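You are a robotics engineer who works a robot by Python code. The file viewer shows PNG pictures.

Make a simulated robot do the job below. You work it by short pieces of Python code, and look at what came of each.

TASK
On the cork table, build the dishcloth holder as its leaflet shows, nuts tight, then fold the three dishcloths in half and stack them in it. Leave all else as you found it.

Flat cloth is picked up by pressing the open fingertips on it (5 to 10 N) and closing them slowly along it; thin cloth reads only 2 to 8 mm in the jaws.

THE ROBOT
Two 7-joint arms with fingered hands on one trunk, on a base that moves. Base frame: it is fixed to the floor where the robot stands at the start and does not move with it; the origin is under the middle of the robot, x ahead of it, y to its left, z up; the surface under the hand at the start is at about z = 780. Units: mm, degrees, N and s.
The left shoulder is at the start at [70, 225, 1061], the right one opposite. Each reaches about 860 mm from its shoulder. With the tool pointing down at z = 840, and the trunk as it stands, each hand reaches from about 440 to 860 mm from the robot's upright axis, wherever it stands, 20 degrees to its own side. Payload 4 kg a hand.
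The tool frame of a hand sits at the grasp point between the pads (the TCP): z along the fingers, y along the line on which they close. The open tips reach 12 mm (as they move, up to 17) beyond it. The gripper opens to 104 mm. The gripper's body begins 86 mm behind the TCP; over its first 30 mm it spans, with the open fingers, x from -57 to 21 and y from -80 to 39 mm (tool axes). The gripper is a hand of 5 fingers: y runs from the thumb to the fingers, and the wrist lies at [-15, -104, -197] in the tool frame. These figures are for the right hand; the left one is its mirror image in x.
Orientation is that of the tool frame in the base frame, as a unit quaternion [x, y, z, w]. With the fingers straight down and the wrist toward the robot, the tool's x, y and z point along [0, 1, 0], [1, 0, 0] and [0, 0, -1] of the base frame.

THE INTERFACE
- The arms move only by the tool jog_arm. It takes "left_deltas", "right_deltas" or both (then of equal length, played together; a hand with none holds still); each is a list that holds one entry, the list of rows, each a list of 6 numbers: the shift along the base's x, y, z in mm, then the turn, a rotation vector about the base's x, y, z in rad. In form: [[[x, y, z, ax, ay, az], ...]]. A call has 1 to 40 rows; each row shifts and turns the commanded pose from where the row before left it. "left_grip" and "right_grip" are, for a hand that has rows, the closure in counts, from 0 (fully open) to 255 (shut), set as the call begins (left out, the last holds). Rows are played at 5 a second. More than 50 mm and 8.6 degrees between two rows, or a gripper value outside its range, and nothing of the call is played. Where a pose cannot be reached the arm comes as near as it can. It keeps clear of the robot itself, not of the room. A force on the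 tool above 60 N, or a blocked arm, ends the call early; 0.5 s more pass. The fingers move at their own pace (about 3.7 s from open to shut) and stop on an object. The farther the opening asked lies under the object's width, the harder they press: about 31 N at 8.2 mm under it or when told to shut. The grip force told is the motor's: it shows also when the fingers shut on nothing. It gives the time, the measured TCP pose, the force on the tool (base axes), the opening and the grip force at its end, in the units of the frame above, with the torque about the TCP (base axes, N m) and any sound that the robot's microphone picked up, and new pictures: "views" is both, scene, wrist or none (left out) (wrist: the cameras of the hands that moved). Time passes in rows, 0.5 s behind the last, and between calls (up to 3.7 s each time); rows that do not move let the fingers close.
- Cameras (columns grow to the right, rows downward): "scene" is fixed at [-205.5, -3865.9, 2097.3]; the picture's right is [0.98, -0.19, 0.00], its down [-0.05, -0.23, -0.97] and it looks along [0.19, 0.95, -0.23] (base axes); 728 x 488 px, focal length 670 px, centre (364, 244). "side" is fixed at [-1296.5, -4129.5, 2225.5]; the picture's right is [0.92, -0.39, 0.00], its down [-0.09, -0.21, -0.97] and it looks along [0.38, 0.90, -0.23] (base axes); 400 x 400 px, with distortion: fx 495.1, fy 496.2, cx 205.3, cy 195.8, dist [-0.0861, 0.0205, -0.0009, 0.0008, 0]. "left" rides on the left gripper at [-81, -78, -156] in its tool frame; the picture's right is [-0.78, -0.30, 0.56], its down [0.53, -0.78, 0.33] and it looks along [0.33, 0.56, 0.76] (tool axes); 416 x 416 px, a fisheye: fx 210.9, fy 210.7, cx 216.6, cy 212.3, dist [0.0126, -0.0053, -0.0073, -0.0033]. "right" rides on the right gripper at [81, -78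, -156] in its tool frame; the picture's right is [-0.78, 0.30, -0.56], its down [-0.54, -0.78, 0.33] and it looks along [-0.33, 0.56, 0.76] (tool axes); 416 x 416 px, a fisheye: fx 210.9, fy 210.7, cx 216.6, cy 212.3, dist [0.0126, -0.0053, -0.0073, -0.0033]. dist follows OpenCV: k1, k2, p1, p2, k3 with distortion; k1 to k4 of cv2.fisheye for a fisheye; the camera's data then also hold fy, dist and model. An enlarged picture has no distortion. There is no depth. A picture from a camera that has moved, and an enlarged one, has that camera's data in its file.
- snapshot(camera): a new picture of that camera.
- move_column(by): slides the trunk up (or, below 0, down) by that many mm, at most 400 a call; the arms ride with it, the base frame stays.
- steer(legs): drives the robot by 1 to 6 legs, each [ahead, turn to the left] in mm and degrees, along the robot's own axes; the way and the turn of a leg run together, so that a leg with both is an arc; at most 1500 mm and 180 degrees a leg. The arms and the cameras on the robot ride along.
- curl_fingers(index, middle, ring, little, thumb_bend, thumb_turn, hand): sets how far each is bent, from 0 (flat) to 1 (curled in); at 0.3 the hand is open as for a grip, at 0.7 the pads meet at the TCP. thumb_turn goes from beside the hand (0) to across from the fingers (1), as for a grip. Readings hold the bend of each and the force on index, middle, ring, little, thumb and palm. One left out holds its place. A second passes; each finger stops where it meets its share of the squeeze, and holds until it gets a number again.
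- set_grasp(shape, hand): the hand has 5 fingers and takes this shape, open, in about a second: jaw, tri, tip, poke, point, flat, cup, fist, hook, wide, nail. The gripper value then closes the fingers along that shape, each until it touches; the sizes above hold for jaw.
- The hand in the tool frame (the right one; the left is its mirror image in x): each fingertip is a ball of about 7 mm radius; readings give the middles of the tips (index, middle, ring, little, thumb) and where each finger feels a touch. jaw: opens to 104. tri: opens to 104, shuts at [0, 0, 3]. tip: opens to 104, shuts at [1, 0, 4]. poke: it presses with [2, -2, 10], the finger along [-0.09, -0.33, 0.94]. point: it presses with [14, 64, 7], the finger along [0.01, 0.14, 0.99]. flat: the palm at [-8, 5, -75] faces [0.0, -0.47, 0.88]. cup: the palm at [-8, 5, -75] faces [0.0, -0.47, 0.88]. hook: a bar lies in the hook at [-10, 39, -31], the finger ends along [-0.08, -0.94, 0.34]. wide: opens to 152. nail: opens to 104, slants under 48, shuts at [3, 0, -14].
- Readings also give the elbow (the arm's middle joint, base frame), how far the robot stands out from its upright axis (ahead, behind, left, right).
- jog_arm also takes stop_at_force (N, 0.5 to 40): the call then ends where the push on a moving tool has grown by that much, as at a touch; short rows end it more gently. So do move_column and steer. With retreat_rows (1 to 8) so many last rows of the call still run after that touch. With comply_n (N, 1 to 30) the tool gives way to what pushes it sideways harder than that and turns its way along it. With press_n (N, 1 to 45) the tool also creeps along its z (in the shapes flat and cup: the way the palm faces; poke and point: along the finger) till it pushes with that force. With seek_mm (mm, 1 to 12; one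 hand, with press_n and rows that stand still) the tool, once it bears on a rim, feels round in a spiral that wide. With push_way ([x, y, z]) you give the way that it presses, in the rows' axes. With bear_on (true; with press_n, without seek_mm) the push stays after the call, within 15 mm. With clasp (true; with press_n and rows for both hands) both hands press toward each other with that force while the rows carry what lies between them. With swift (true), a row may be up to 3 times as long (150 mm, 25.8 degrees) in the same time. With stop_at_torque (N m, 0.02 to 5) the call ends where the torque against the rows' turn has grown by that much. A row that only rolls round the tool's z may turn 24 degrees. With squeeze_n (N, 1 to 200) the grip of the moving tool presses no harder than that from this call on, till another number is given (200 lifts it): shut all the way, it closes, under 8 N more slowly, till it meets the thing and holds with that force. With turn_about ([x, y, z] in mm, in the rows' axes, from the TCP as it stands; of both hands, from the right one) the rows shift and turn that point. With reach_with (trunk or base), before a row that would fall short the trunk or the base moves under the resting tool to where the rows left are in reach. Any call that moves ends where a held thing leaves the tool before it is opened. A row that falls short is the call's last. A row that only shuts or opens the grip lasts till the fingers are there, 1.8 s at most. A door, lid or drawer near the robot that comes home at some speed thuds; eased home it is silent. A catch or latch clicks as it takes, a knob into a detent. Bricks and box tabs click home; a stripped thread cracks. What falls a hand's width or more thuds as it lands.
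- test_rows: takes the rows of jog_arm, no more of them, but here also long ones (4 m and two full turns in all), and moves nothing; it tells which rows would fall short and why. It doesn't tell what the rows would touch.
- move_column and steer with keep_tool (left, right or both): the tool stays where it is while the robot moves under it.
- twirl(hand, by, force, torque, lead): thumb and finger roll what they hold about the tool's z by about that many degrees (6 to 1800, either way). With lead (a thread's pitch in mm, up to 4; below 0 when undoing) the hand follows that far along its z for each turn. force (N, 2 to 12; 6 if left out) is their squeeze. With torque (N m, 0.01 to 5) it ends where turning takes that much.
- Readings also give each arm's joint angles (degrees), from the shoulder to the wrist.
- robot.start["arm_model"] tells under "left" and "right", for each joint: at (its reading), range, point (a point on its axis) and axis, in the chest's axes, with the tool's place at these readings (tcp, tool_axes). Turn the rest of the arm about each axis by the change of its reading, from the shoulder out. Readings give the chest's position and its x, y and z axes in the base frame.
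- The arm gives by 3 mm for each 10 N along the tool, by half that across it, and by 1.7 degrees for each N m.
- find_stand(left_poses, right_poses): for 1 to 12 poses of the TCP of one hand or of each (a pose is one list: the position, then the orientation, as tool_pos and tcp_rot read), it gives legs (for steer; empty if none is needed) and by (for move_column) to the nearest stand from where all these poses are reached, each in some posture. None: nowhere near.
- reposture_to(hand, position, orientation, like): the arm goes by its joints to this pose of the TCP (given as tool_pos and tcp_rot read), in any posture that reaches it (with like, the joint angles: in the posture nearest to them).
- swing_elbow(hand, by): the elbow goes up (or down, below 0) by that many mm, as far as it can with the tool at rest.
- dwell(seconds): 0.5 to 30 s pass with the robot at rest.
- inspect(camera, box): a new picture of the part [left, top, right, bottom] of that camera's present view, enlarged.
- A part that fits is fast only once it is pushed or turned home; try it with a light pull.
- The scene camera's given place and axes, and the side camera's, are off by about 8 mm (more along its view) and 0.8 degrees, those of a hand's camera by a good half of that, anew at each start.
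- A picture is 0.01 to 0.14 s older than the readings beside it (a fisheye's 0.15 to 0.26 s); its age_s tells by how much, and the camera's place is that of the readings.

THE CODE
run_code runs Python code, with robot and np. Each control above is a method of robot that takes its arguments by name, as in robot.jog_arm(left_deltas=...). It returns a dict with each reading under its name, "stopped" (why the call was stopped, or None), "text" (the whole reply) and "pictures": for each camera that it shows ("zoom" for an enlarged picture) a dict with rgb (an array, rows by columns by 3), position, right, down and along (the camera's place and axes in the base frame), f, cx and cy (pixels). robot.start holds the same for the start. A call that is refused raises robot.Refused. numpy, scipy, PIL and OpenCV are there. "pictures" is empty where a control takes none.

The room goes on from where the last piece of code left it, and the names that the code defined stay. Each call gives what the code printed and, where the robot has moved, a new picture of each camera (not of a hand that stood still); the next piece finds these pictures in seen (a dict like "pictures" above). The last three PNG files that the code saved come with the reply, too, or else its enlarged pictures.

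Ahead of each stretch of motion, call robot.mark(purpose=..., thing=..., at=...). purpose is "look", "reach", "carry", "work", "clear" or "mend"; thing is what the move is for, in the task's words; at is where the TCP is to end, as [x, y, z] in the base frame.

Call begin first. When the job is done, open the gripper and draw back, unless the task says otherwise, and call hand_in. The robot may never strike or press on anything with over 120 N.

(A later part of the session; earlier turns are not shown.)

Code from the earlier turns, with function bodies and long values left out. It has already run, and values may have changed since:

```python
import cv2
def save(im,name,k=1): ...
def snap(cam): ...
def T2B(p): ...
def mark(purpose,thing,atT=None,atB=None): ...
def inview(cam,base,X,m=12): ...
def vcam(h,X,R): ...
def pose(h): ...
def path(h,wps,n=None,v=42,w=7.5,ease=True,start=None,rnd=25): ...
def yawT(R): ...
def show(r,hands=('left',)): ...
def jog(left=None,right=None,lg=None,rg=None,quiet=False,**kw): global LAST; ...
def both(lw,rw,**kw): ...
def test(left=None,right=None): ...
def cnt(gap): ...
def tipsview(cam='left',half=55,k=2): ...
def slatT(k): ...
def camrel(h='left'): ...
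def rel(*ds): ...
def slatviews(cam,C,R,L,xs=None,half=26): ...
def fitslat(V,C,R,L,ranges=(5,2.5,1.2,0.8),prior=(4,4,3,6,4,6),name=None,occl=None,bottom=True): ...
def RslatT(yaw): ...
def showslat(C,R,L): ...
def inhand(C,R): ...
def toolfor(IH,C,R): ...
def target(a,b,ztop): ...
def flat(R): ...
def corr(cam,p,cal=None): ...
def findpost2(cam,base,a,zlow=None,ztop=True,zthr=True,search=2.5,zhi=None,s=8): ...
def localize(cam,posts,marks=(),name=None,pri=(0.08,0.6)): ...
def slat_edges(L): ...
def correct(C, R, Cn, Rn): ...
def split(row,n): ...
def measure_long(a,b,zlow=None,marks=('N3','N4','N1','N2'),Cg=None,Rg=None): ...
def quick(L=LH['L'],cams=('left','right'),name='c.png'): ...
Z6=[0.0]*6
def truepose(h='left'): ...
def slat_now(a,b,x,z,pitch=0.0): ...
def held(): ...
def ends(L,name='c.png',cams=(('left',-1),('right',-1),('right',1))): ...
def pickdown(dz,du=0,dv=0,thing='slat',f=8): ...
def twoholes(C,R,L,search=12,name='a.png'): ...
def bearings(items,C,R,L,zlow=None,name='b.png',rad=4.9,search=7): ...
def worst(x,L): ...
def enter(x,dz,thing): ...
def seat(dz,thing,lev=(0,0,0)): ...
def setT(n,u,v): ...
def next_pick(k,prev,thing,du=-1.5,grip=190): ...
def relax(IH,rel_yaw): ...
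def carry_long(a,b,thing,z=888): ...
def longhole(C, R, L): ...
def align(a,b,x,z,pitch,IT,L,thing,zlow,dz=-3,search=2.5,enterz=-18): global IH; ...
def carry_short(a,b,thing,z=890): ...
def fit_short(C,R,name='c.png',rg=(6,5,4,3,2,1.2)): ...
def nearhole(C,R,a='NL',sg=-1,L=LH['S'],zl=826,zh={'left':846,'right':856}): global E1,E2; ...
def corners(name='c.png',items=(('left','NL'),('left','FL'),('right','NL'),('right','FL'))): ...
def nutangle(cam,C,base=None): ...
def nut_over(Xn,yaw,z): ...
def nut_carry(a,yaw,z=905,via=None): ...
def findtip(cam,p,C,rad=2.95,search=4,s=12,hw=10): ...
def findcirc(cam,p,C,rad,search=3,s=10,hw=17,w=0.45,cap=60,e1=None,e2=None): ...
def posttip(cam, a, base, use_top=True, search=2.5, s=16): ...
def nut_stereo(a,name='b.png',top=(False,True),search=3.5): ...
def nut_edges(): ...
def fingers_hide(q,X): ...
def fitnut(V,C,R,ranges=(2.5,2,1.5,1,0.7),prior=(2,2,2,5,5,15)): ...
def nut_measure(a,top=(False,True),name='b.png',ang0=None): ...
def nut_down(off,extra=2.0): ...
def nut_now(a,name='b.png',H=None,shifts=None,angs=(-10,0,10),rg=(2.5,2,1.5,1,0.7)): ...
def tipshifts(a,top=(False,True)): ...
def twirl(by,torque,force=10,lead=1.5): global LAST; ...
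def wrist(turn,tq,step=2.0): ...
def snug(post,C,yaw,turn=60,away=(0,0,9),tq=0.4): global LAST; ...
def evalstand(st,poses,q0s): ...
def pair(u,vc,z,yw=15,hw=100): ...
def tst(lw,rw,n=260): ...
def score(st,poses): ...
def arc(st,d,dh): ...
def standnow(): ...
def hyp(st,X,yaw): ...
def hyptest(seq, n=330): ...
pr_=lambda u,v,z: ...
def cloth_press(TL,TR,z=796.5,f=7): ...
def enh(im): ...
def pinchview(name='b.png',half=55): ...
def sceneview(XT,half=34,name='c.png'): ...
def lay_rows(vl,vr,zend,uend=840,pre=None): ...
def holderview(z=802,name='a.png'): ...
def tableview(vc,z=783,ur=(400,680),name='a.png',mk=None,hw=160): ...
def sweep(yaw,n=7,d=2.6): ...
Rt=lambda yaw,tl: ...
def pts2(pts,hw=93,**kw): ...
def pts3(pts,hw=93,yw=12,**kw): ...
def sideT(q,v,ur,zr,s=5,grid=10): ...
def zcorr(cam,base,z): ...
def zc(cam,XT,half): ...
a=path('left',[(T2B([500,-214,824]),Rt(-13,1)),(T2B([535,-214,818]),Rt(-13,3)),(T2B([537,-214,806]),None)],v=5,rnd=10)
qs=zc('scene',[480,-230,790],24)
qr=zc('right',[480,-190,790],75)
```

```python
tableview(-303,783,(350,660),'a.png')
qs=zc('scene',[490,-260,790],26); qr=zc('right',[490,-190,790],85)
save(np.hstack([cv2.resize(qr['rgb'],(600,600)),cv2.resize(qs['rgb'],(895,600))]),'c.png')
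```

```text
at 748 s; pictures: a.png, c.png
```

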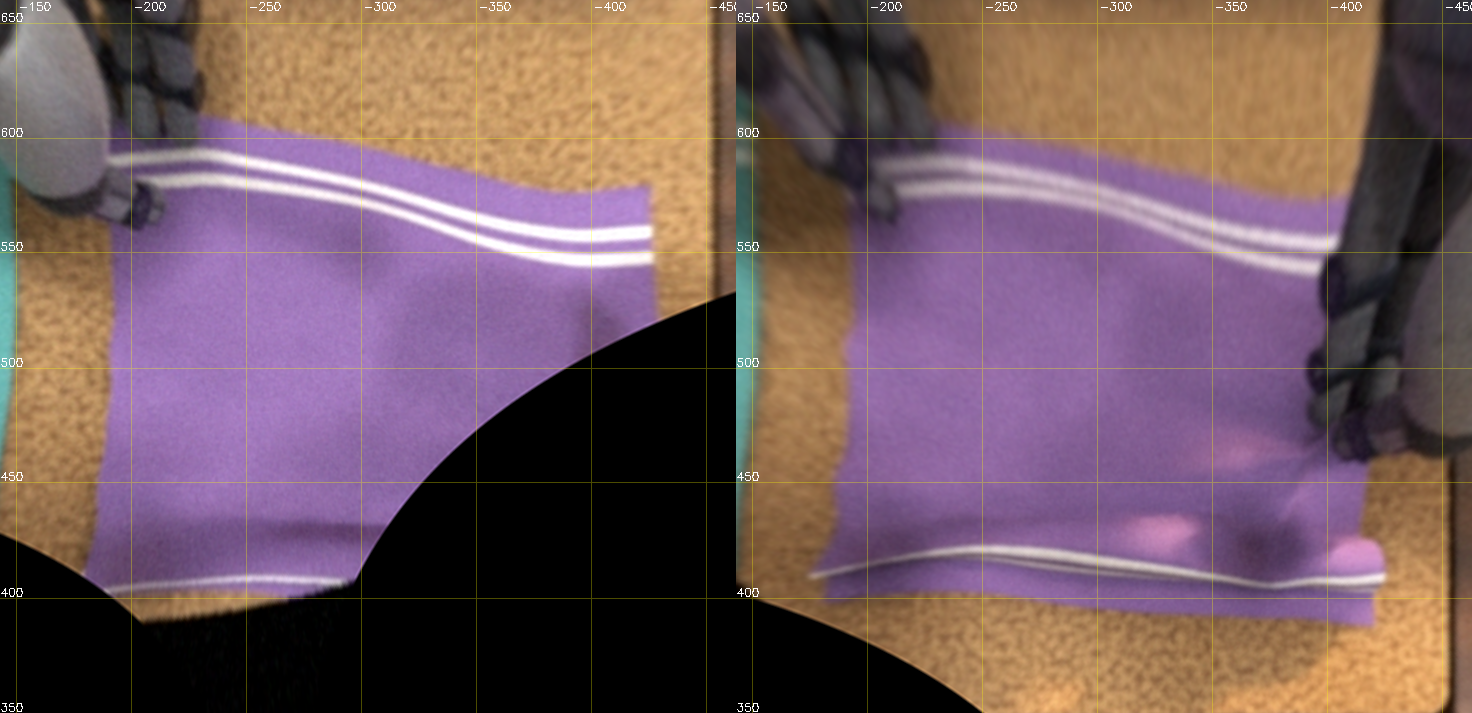

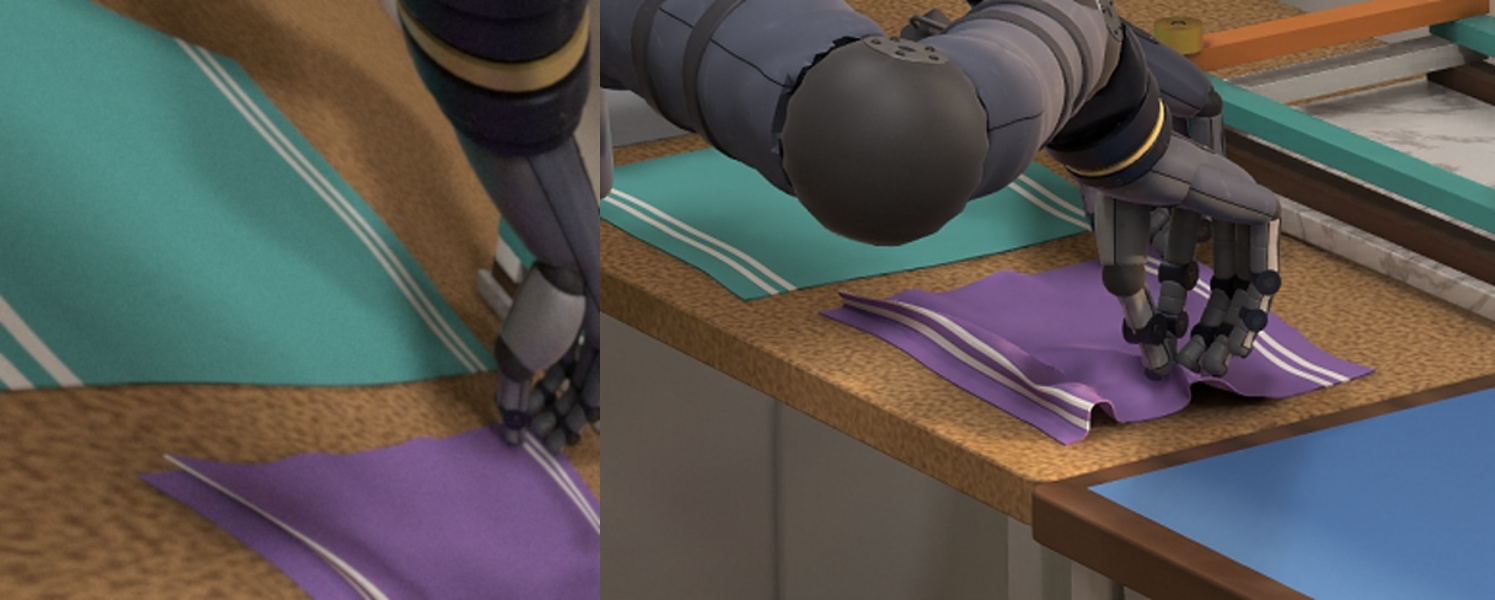

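```python
mark('reach','purple dishcloth',[491,-214,793])
r=jog(rel((0,0,6),(-2,0,9)))
a=path('left',[(T2B([560,-214,818]),Rt(-13,1.5)),(T2B([497,-214,816]),Rt(-13,-1.2)),(T2B([491,-214,805]),None),(T2B([491,-214,797]),None)],v=14,rnd=8); print(len(a))
r=jog(a,lg=cnt(48))
if not r['stopped']:
    mark('work','purple dishcloth',[491,-214,793])
    r=jog([Z6]*5,press_n=8.5,squeeze_n=22)
    r=jog([Z6]*11,lg=255,press_n=8.5,squeeze_n=22)
```

```text
t 748.8 stopped None []
left T [ 584.5 -213.8  805.9] yaw -13.11 zax [-0.048 -0.002 -0.999] F [ 0.1  1.3 -1.1] gap 17.4 gf 0.0 ff [0.0, 0.0, 0.0, 0.1, 0.1, 0.1]
   tips [[-5.6, 15.6, 3.5], [10.3, 16.9, 4.3], [27.6, 15.6, 0.9], [41.3, 17.3, -12.3], [1.0, -16.6, 3.4]] q [95.0, 15.0, -104.0, 118.0, 55.0, -86.0, 110.0] elb [ 620.  100. 1083.] chestz 1059.5
10
t 751.1 stopped None []
left T [ 491.7 -214.9  797.5] yaw -13.02 zax [ 0.014 -0.006 -1.   ] F [-0.2  0.5  0.3] gap 44.8 gf 0.1 ff [0.0, 0.0, 0.0, 0.0, 0.0, 0.0]
   tips [[-6.3, 31.2, 3.6], [11.1, 31.0, 3.6], [27.2, 32.4, 0.8], [43.6, 33.6, -11.6], [1.3, -32.4, 4.4]] q [92.0, 3.0, -106.0, 127.0, 52.0, -100.0, 129.0] elb [ 609.   30. 1072.] chestz 1062.6
t 752.3 stopped None []
left T [ 491.8 -214.7  792.2] yaw -12.86 zax [ 0.013 -0.004 -1.   ] F [-0.9  1.2  7.7] gap 49.0 gf 0.0 ff [0.0, 0.0, 0.1, 0.0, 0.0, 0.0]
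   tips [[-6.3, 31.2, 3.6], [10.7, 31.5, 2.2], [27.2, 32.4, 0.8], [43.6, 33.6, -11.6], [1.0, -33.0, 1.6]] q [92.0, 3.0, -107.0, 127.0, 52.0, -99.0, 129.0] elb [ 609.   30. 1068.] chestz 1062.6
t 756.9 stopped None []
left T [ 492.  -215.   792.6] yaw -12.86 zax [ 0.018 -0.009 -1.   ] F [2.2 0.3 7.4] gap 1.1 gf 21.5 ff [0.0, 0.0, 0.0, 0.0, 0.1, 0.0]
   tips [[-5.4, 2.1, 4.1], [11.4, 7.2, 2.7], [26.6, -0.1, -0.5], [42.7, 2.3, -10.8], [2.2, -4.8, 0.2]] q [92.0, 3.0, -107.0, 127.0, 51.0, -100.0, 129.0] elb [ 609.   30. 1067.] chestz 1062.7
at 757 s; pictures: scene, left, side
```

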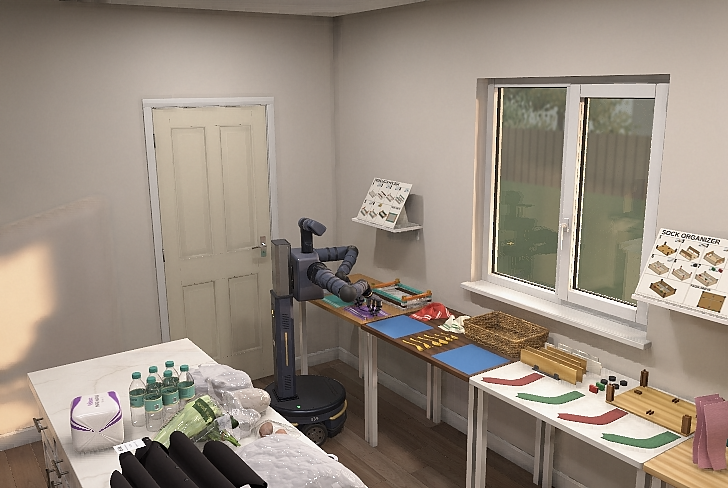

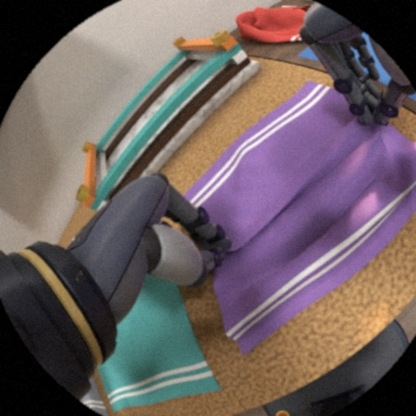

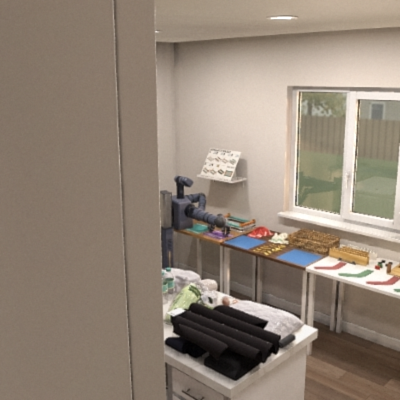

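```python
tableview(-303,783,(350,660),'a.png')
qs=zc('scene',[490,-260,790],26); qr=zc('right',[490,-205,790],45)
save(np.hstack([cv2.resize(qr['rgb'],(600,600)),cv2.resize(qs['rgb'],(895,600))]),'c.png')
```

```text
at 757 s; pictures: a.png, c.png
```

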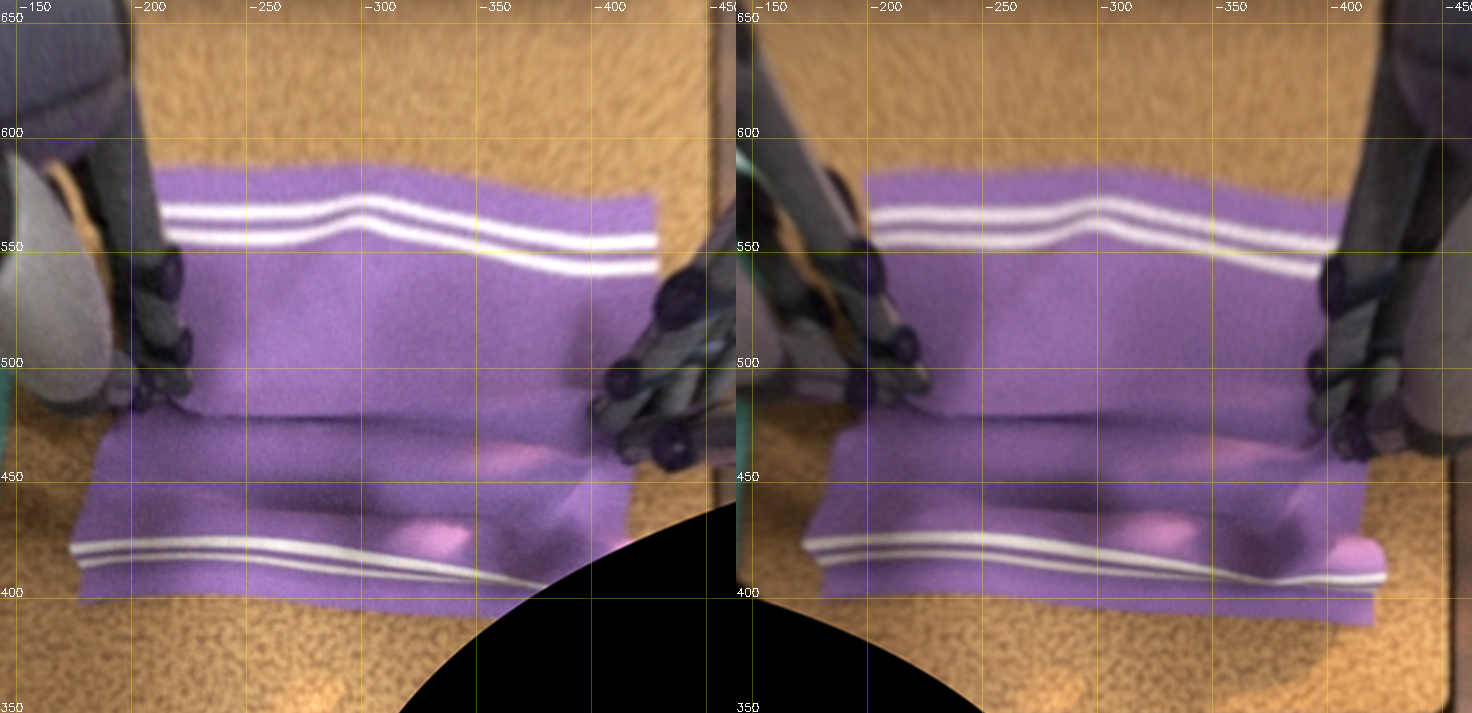

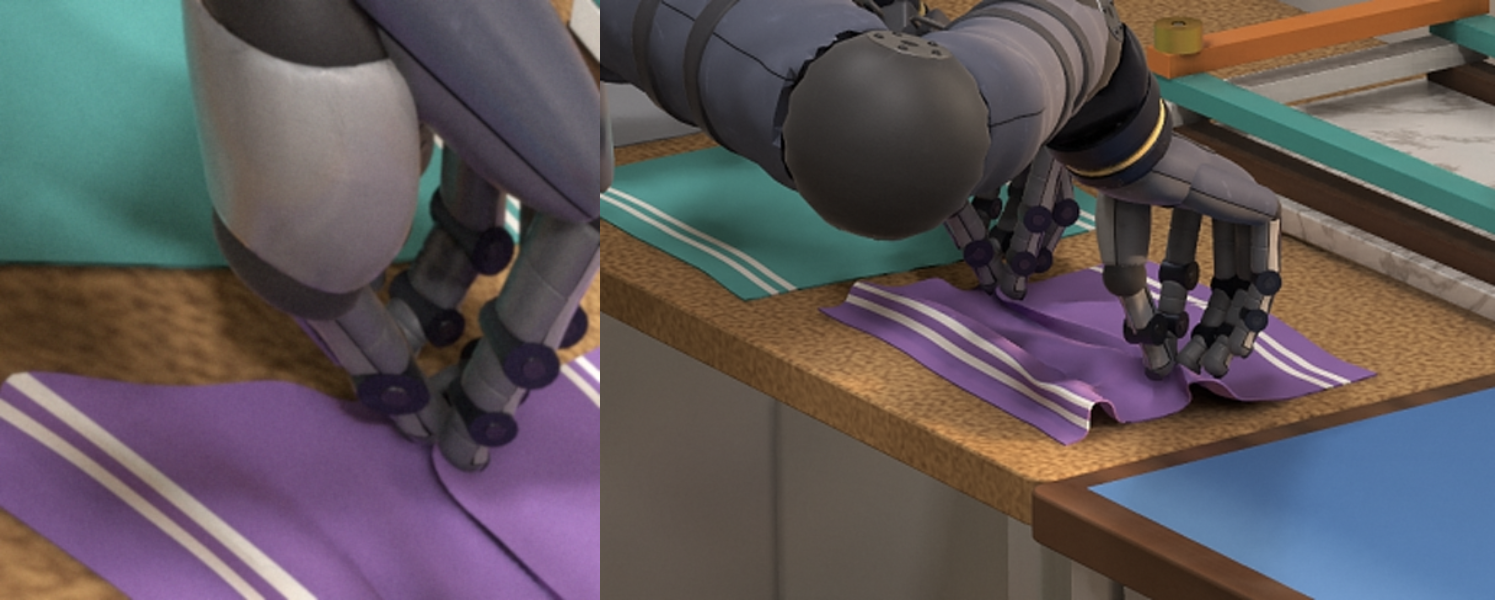

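```python
mark('carry','purple dishcloth',[492,-214,845])
a,b=both([(T2B([491,-214,815]),None),(T2B([492,-214,848]),None)],[(T2B([484,-400,820]),None),(T2B([497,-400,848]),None)],v=9,rnd=0); t=test(a,b)
r=jog(a,b)
```

```text
every row is in reach
left fingertips at the last pose, as now bent (base frame): [[539.0, -10.0, 841.0], [541.0, 8.0, 842.0], [531.0, 23.0, 845.0], [530.0, 39.0, 857.0], [531.0, -2.0, 845.0]]
right fingertips at the last pose, as now bent (base frame): [[609.0, -169.0, 845.0], [618.0, -186.0, 845.0], [629.0, -197.0, 848.0], [640.0, -207.0, 860.0], [603.0, -183.0, 846.0]]
t 759.0 stopped None []
left T [ 491.5 -213.2  844.4] yaw -13.02 zax [ 0.013 -0.004 -1.   ] F [-0.5  0.5  0.2] gap 0.0 gf 22.3 ff [0.0, 0.1, 0.0, 0.0, 0.0, 0.0]
   tips [[-7.1, 0.7, 3.2], [10.5, 7.4, 4.7], [26.6, -0.1, -0.5], [42.7, 2.3, -10.8], [2.3, -3.2, -0.1]] q [96.0, 4.0, -98.0, 129.0, 59.0, -103.0, 126.0] elb [ 610.   39. 1094.] chestz 1062.6
right T [ 497.3 -400.   847.7] yaw 13.0 zax [ 0.023  0.001 -1.   ] F [ 1.  -0.4  0.3] gap 0.0 gf 20.1 ff [0.1, 0.1, 0.0, 0.0, 0.1, 0.0]
   tips [[6.6, -0.9, 3.2], [-11.9, -2.7, 2.7], [-28.1, -0.1, -0.2], [-41.6, 2.2, -12.3], [-1.1, -13.6, 2.6]] q [77.0, 80.0, -81.0, 141.0, -118.0, 58.0, -141.0] elb [ 162. -645. 1048.] chestz 1062.6
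at 759 s; pictures: scene, right, left, side
```

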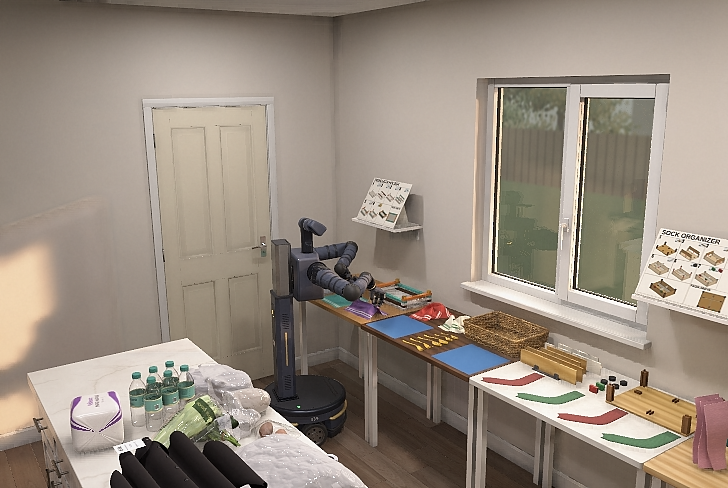

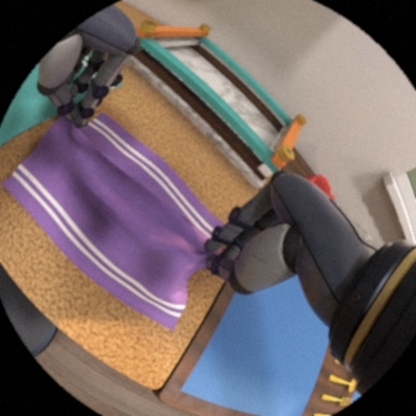

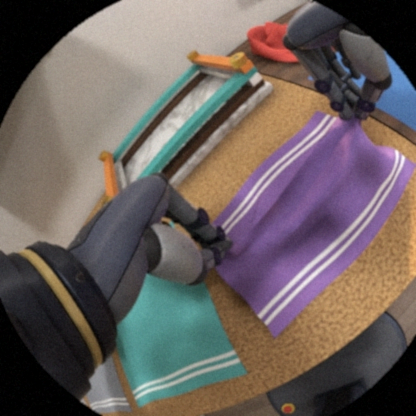

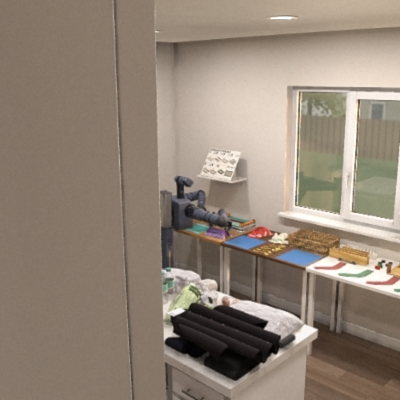

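```python
tableview(-303,783,(350,660),'a.png')
pinchview('b.png',70)
sceneview([490,-300,810],26,'c.png')
```

```text
at 759 s; pictures: a.png, b.png, c.png
```

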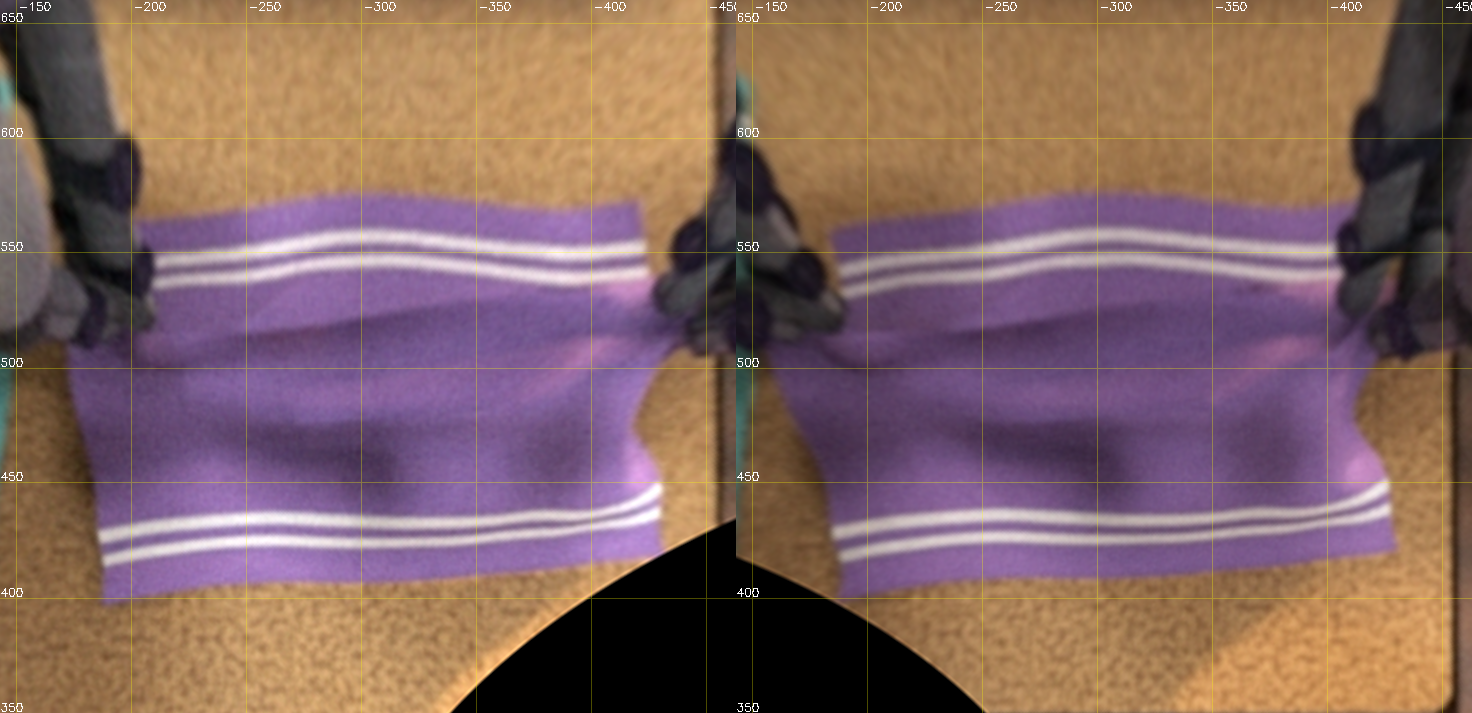

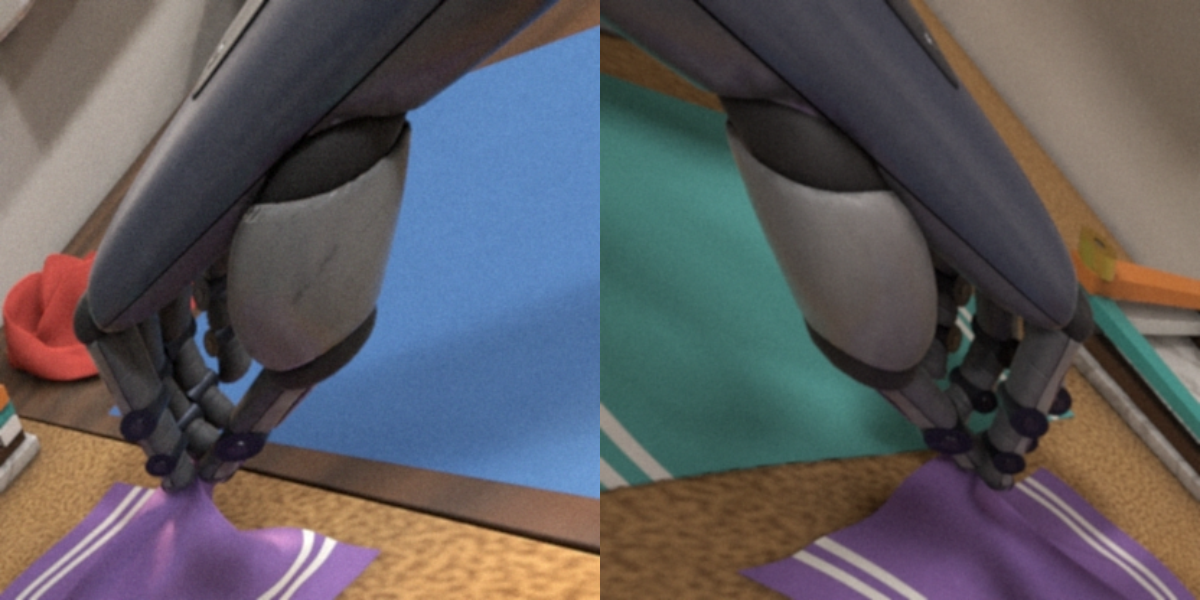

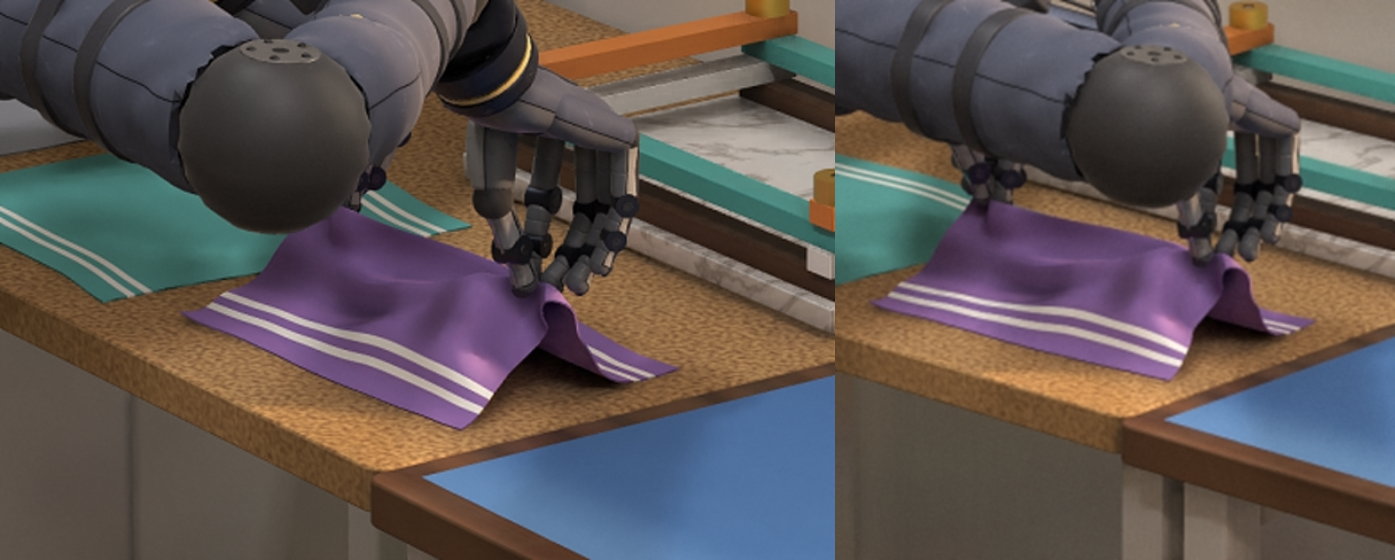

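```python
mark('carry','purple dishcloth',[540,-205,945])
a,b=both([(T2B([505,-212,900]),None),(T2B([540,-205,945]),None)],[(T2B([512,-398,900]),None),(T2B([548,-391,945]),None)],v=15,rnd=10); t=test(a,b)
r=jog(a,b)
```

```text
every row is in reach
left fingertips at the last pose, as now bent (base frame): [[580.0, 16.0, 942.0], [582.0, 34.0, 942.0], [573.0, 49.0, 946.0], [572.0, 65.0, 958.0], [574.0, 25.0, 945.0]]
right fingertips at the last pose, as now bent (base frame): [[652.0, -141.0, 942.0], [662.0, -158.0, 942.0], [673.0, -169.0, 945.0], [683.0, -179.0, 957.0], [646.0, -155.0, 943.0]]
t 761.5 stopped None []
left T [ 540.1 -205.   945.6] yaw -13.02 zax [ 0.013 -0.004 -1.   ] F [ 0.2 -0.1 -0.3] gap 0.0 gf 21.8 ff [0.0, 0.0, 0.0, 0.0, 0.0, 0.0]
   tips [[-7.1, 0.7, 3.2], [10.5, 7.4, 4.7], [26.6, -0.1, -0.5], [42.7, 2.3, -10.8], [2.3, -3.2, -0.1]] q [108.0, 14.0, -88.0, 125.0, 73.0, -100.0, 111.0] elb [ 605.   96. 1162.] chestz 1059.2
right T [ 547.4 -391.   945.3] yaw 13.0 zax [ 0.026  0.001 -1.   ] F [0.1 0.1 0.1] gap 0.0 gf 19.8 ff [0.1, 0.1, 0.0, 0.0, 0.0, 0.1]
   tips [[6.6, -0.9, 3.2], [-11.9, -2.7, 2.7], [-28.1, -0.1, -0.2], [-41.6, 2.2, -12.3], [-1.1, -13.6, 2.6]] q [91.0, 69.0, -74.0, 131.0, -101.0, 72.0, -144.0] elb [ 229. -640. 1067.] chestz 1059.2
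at 762 s; pictures: scene, right, left, side
```

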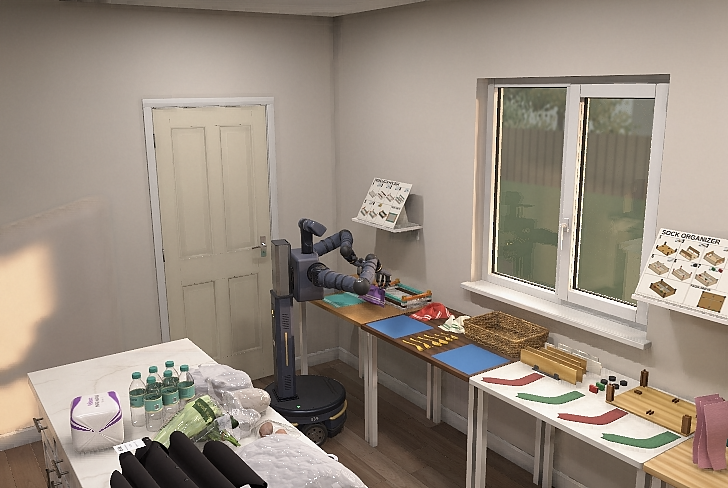

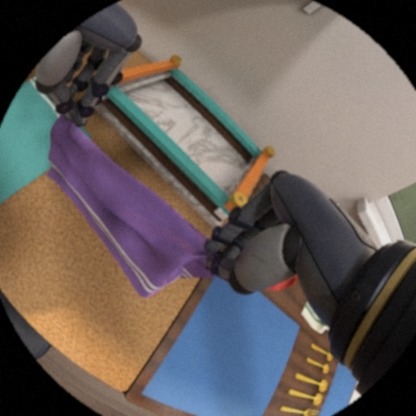

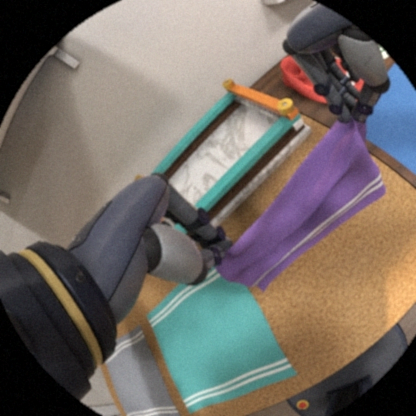

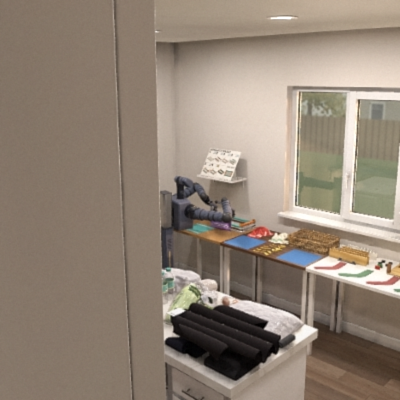

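```python
pl=snap('left'); pr=snap('right')
save(np.hstack([cv2.resize(pl['rgb'],(700,700)),cv2.resize(pr['rgb'],(700,700))]),'a.png')
pinchview('b.png',90)
sceneview([540,-300,870],30,'c.png')
```

```text
at 762 s; pictures: a.png, b.png, c.png
```

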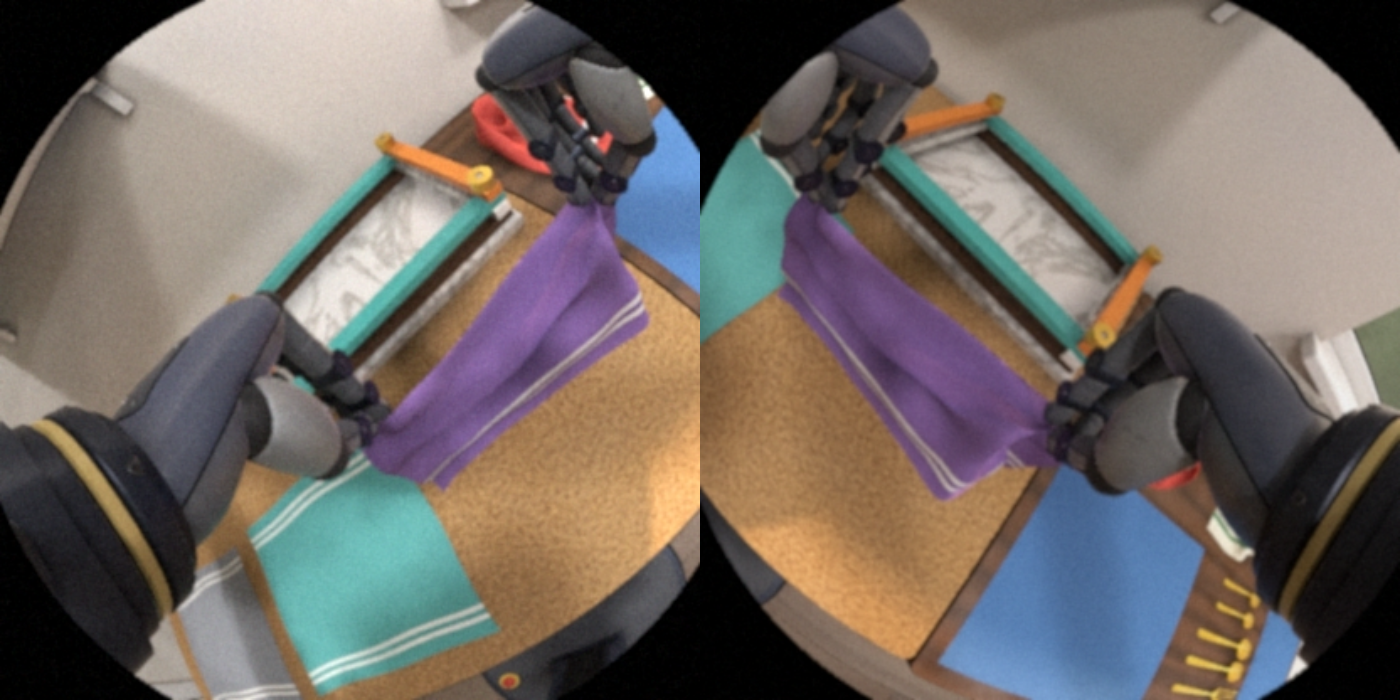

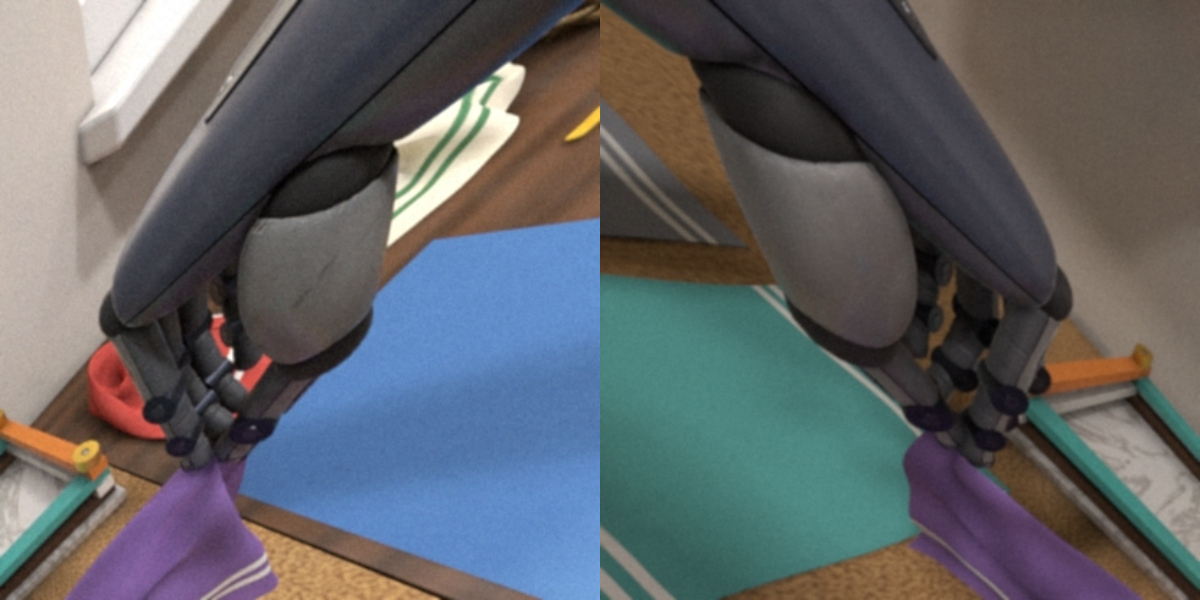

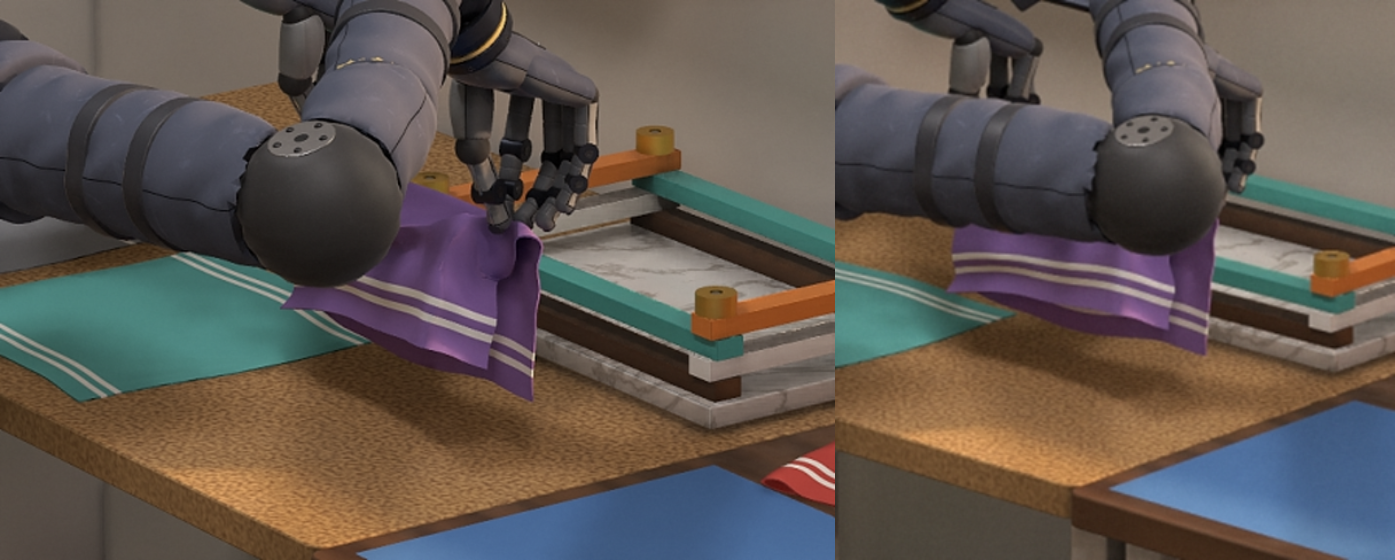

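```python
def pts4(pts,hw=93,du=0,**kw):
    lw=[(T2B([u,vc+hw,z]),None) for u,vc,z in pts]; rw=[(T2B([u+du,vc-hw,z]),None) for u,vc,z in pts]
    return both(lw,rw,**kw)
PL=[(600,-268,972),(685,-248,972),(738,-248,948),(752,-248,920),(795,-248,868),(826,-248,836),(842,-248,821)]
a,b=pts4(PL,du=5,v=19,rnd=18); print(len(a)); t=test(a,b)
if t['text'].startswith('every'):
    mark('carry','purple dishcloth',[842,-155,821])
    r=jog(a,b)
```

```text
23
every row is in reach
left fingertips at the last pose, as now bent (base frame): [[838.0, 180.0, 817.0], [841.0, 198.0, 817.0], [831.0, 213.0, 821.0], [830.0, 229.0, 833.0], [832.0, 189.0, 821.0]]
right fingertips at the last pose, as now bent (base frame): [[908.0, 22.0, 818.0], [918.0, 6.0, 818.0], [929.0, -6.0, 821.0], [939.0, -16.0, 833.0], [902.0, 8.0, 819.0]]
t 767.1 stopped None []
left T [ 842.7 -155.1  820.8] yaw -13.02 zax [ 0.013 -0.004 -1.   ] F [0.8 0.5 0.3] gap 0.0 gf 22.5 ff [0.0, 0.0, 0.0, 0.0, 0.0, 0.0]
   tips [[-7.1, 0.7, 3.2], [10.5, 7.4, 4.7], [26.6, -0.1, -0.5], [42.7, 2.3, -10.8], [2.3, -3.2, -0.1]] q [91.0, 26.0, -98.0, 82.0, 57.0, -64.0, 68.0] elb [ 618.  166. 1059.] chestz 1058.7
right T [ 847.3 -341.   820.5] yaw 13.0 zax [ 0.023  0.001 -1.   ] F [0.3 0.1 0.9] gap 0.0 gf 20.0 ff [0.1, 0.0, 0.0, 0.0, 0.0, 0.1]
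   tips [[6.6, -0.9, 3.2], [-11.9, -2.7, 2.7], [-28.1, -0.1, -0.2], [-41.6, 2.2, -12.3], [-1.1, -13.6, 2.6]] q [81.0, 20.0, -80.0, 60.0, -109.0, 54.0, -167.0] elb [ 452. -486. 1012.] chestz 1058.7
at 767 s; pictures: scene, right, left, side
```

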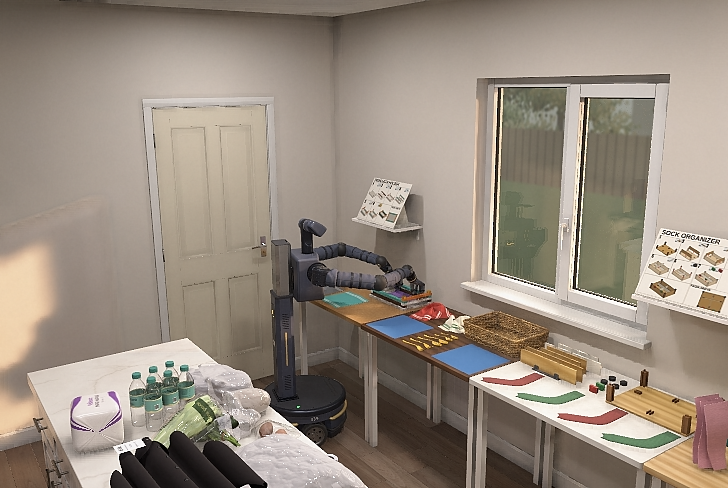

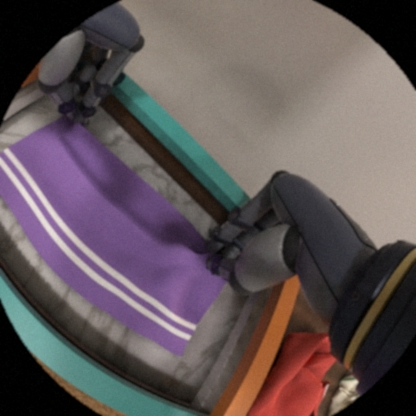

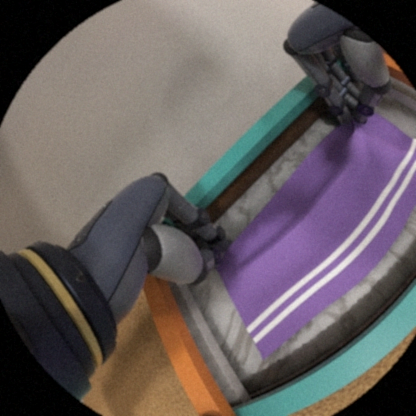

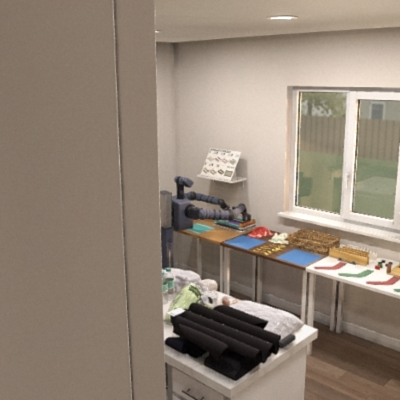

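```python
holderview(803,'a.png')
pinchview('b.png',90)
sceneview([800,-250,820],28,'c.png')
```

```text
at 767 s; pictures: a.png, b.png, c.png
```

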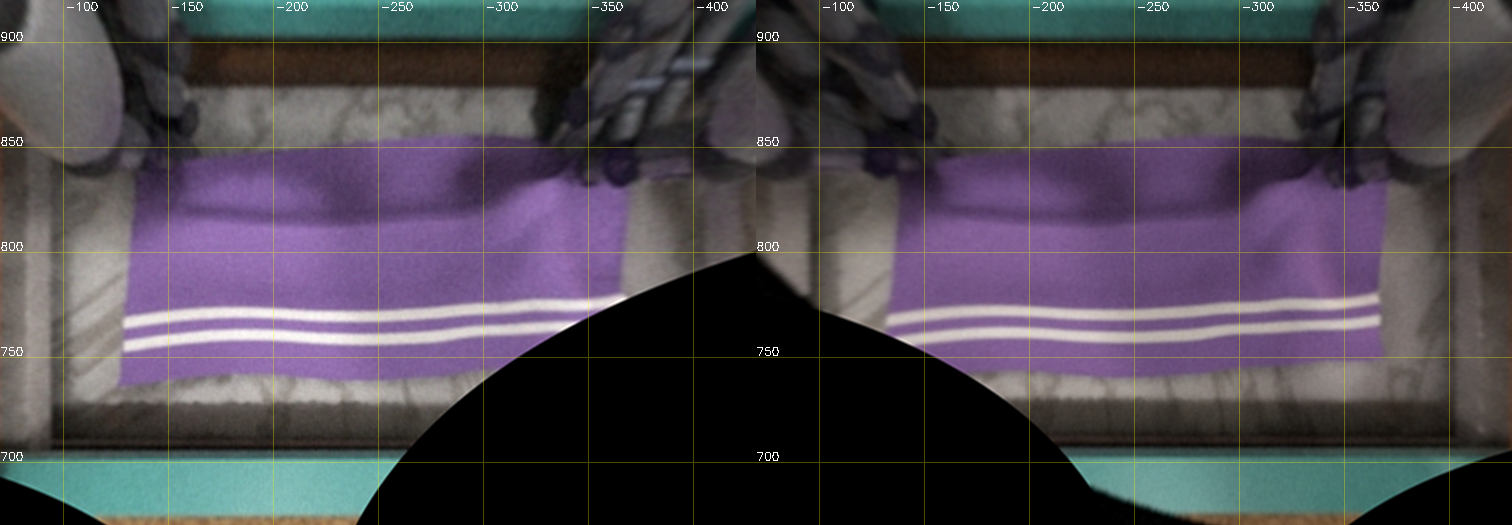

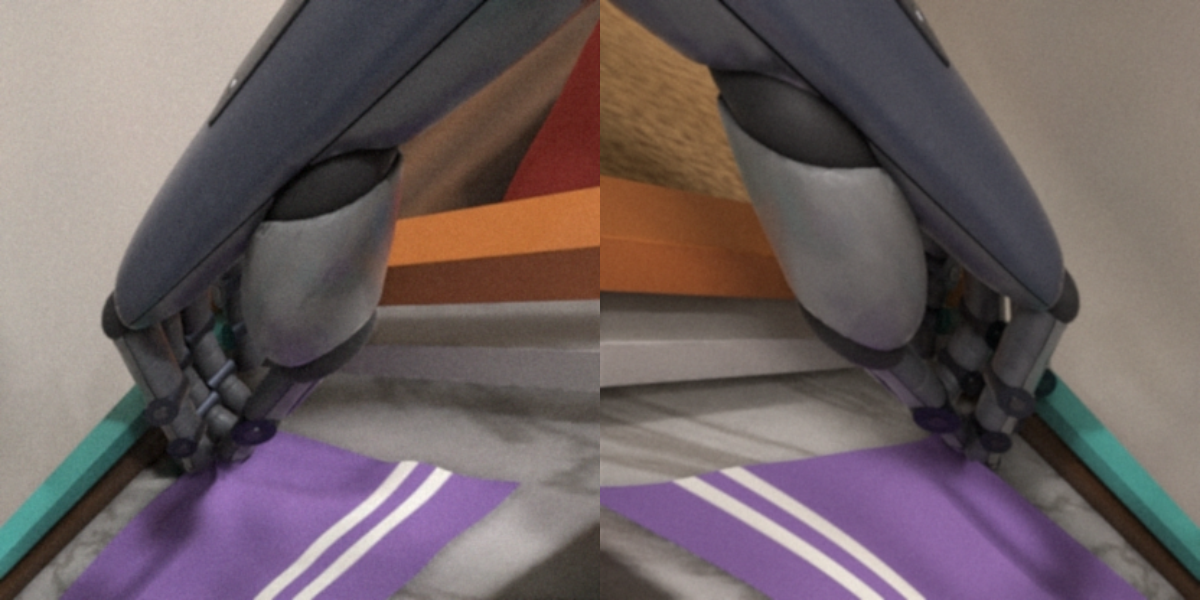

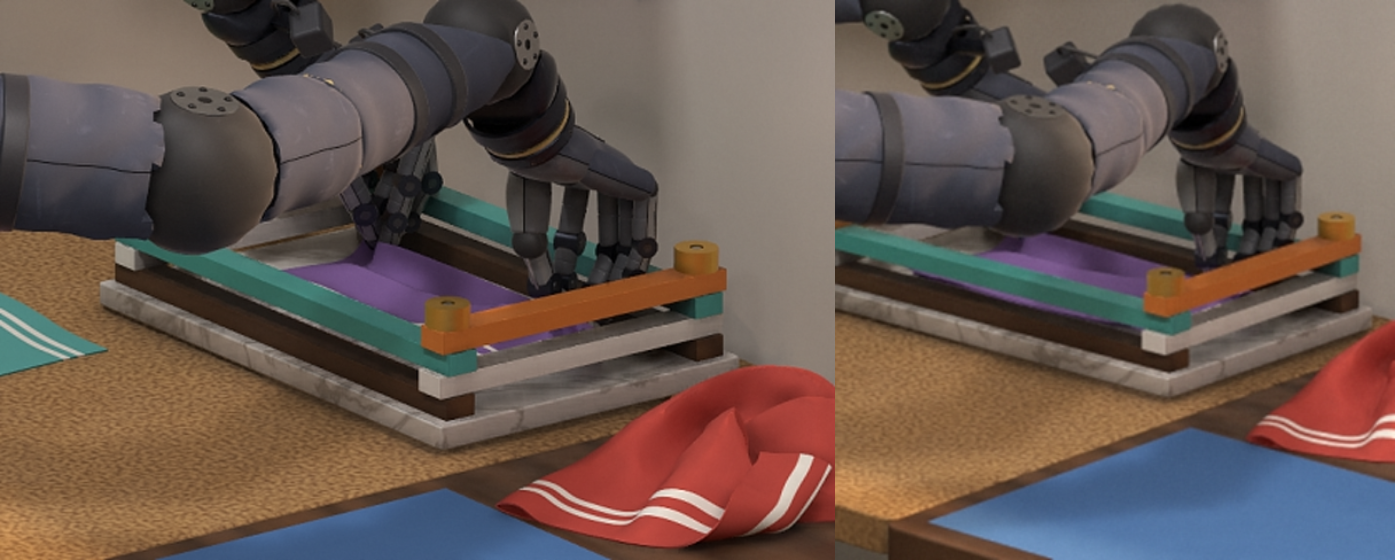

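```python
q1=zc('scene',[780,-368,802],14); q2=zc('right',[770,-366,800],45); q3=zc('left',[770,-128,800],45)
save(cv2.resize(q1['rgb'],None,fx=1.6,fy=1.6,interpolation=cv2.INTER_CUBIC),'a.png')
save(np.hstack([cv2.resize(q3['rgb'],(700,700)),cv2.resize(q2['rgb'],(700,700))]),'b.png')
```

```text
at 767 s; pictures: a.png, b.png
```

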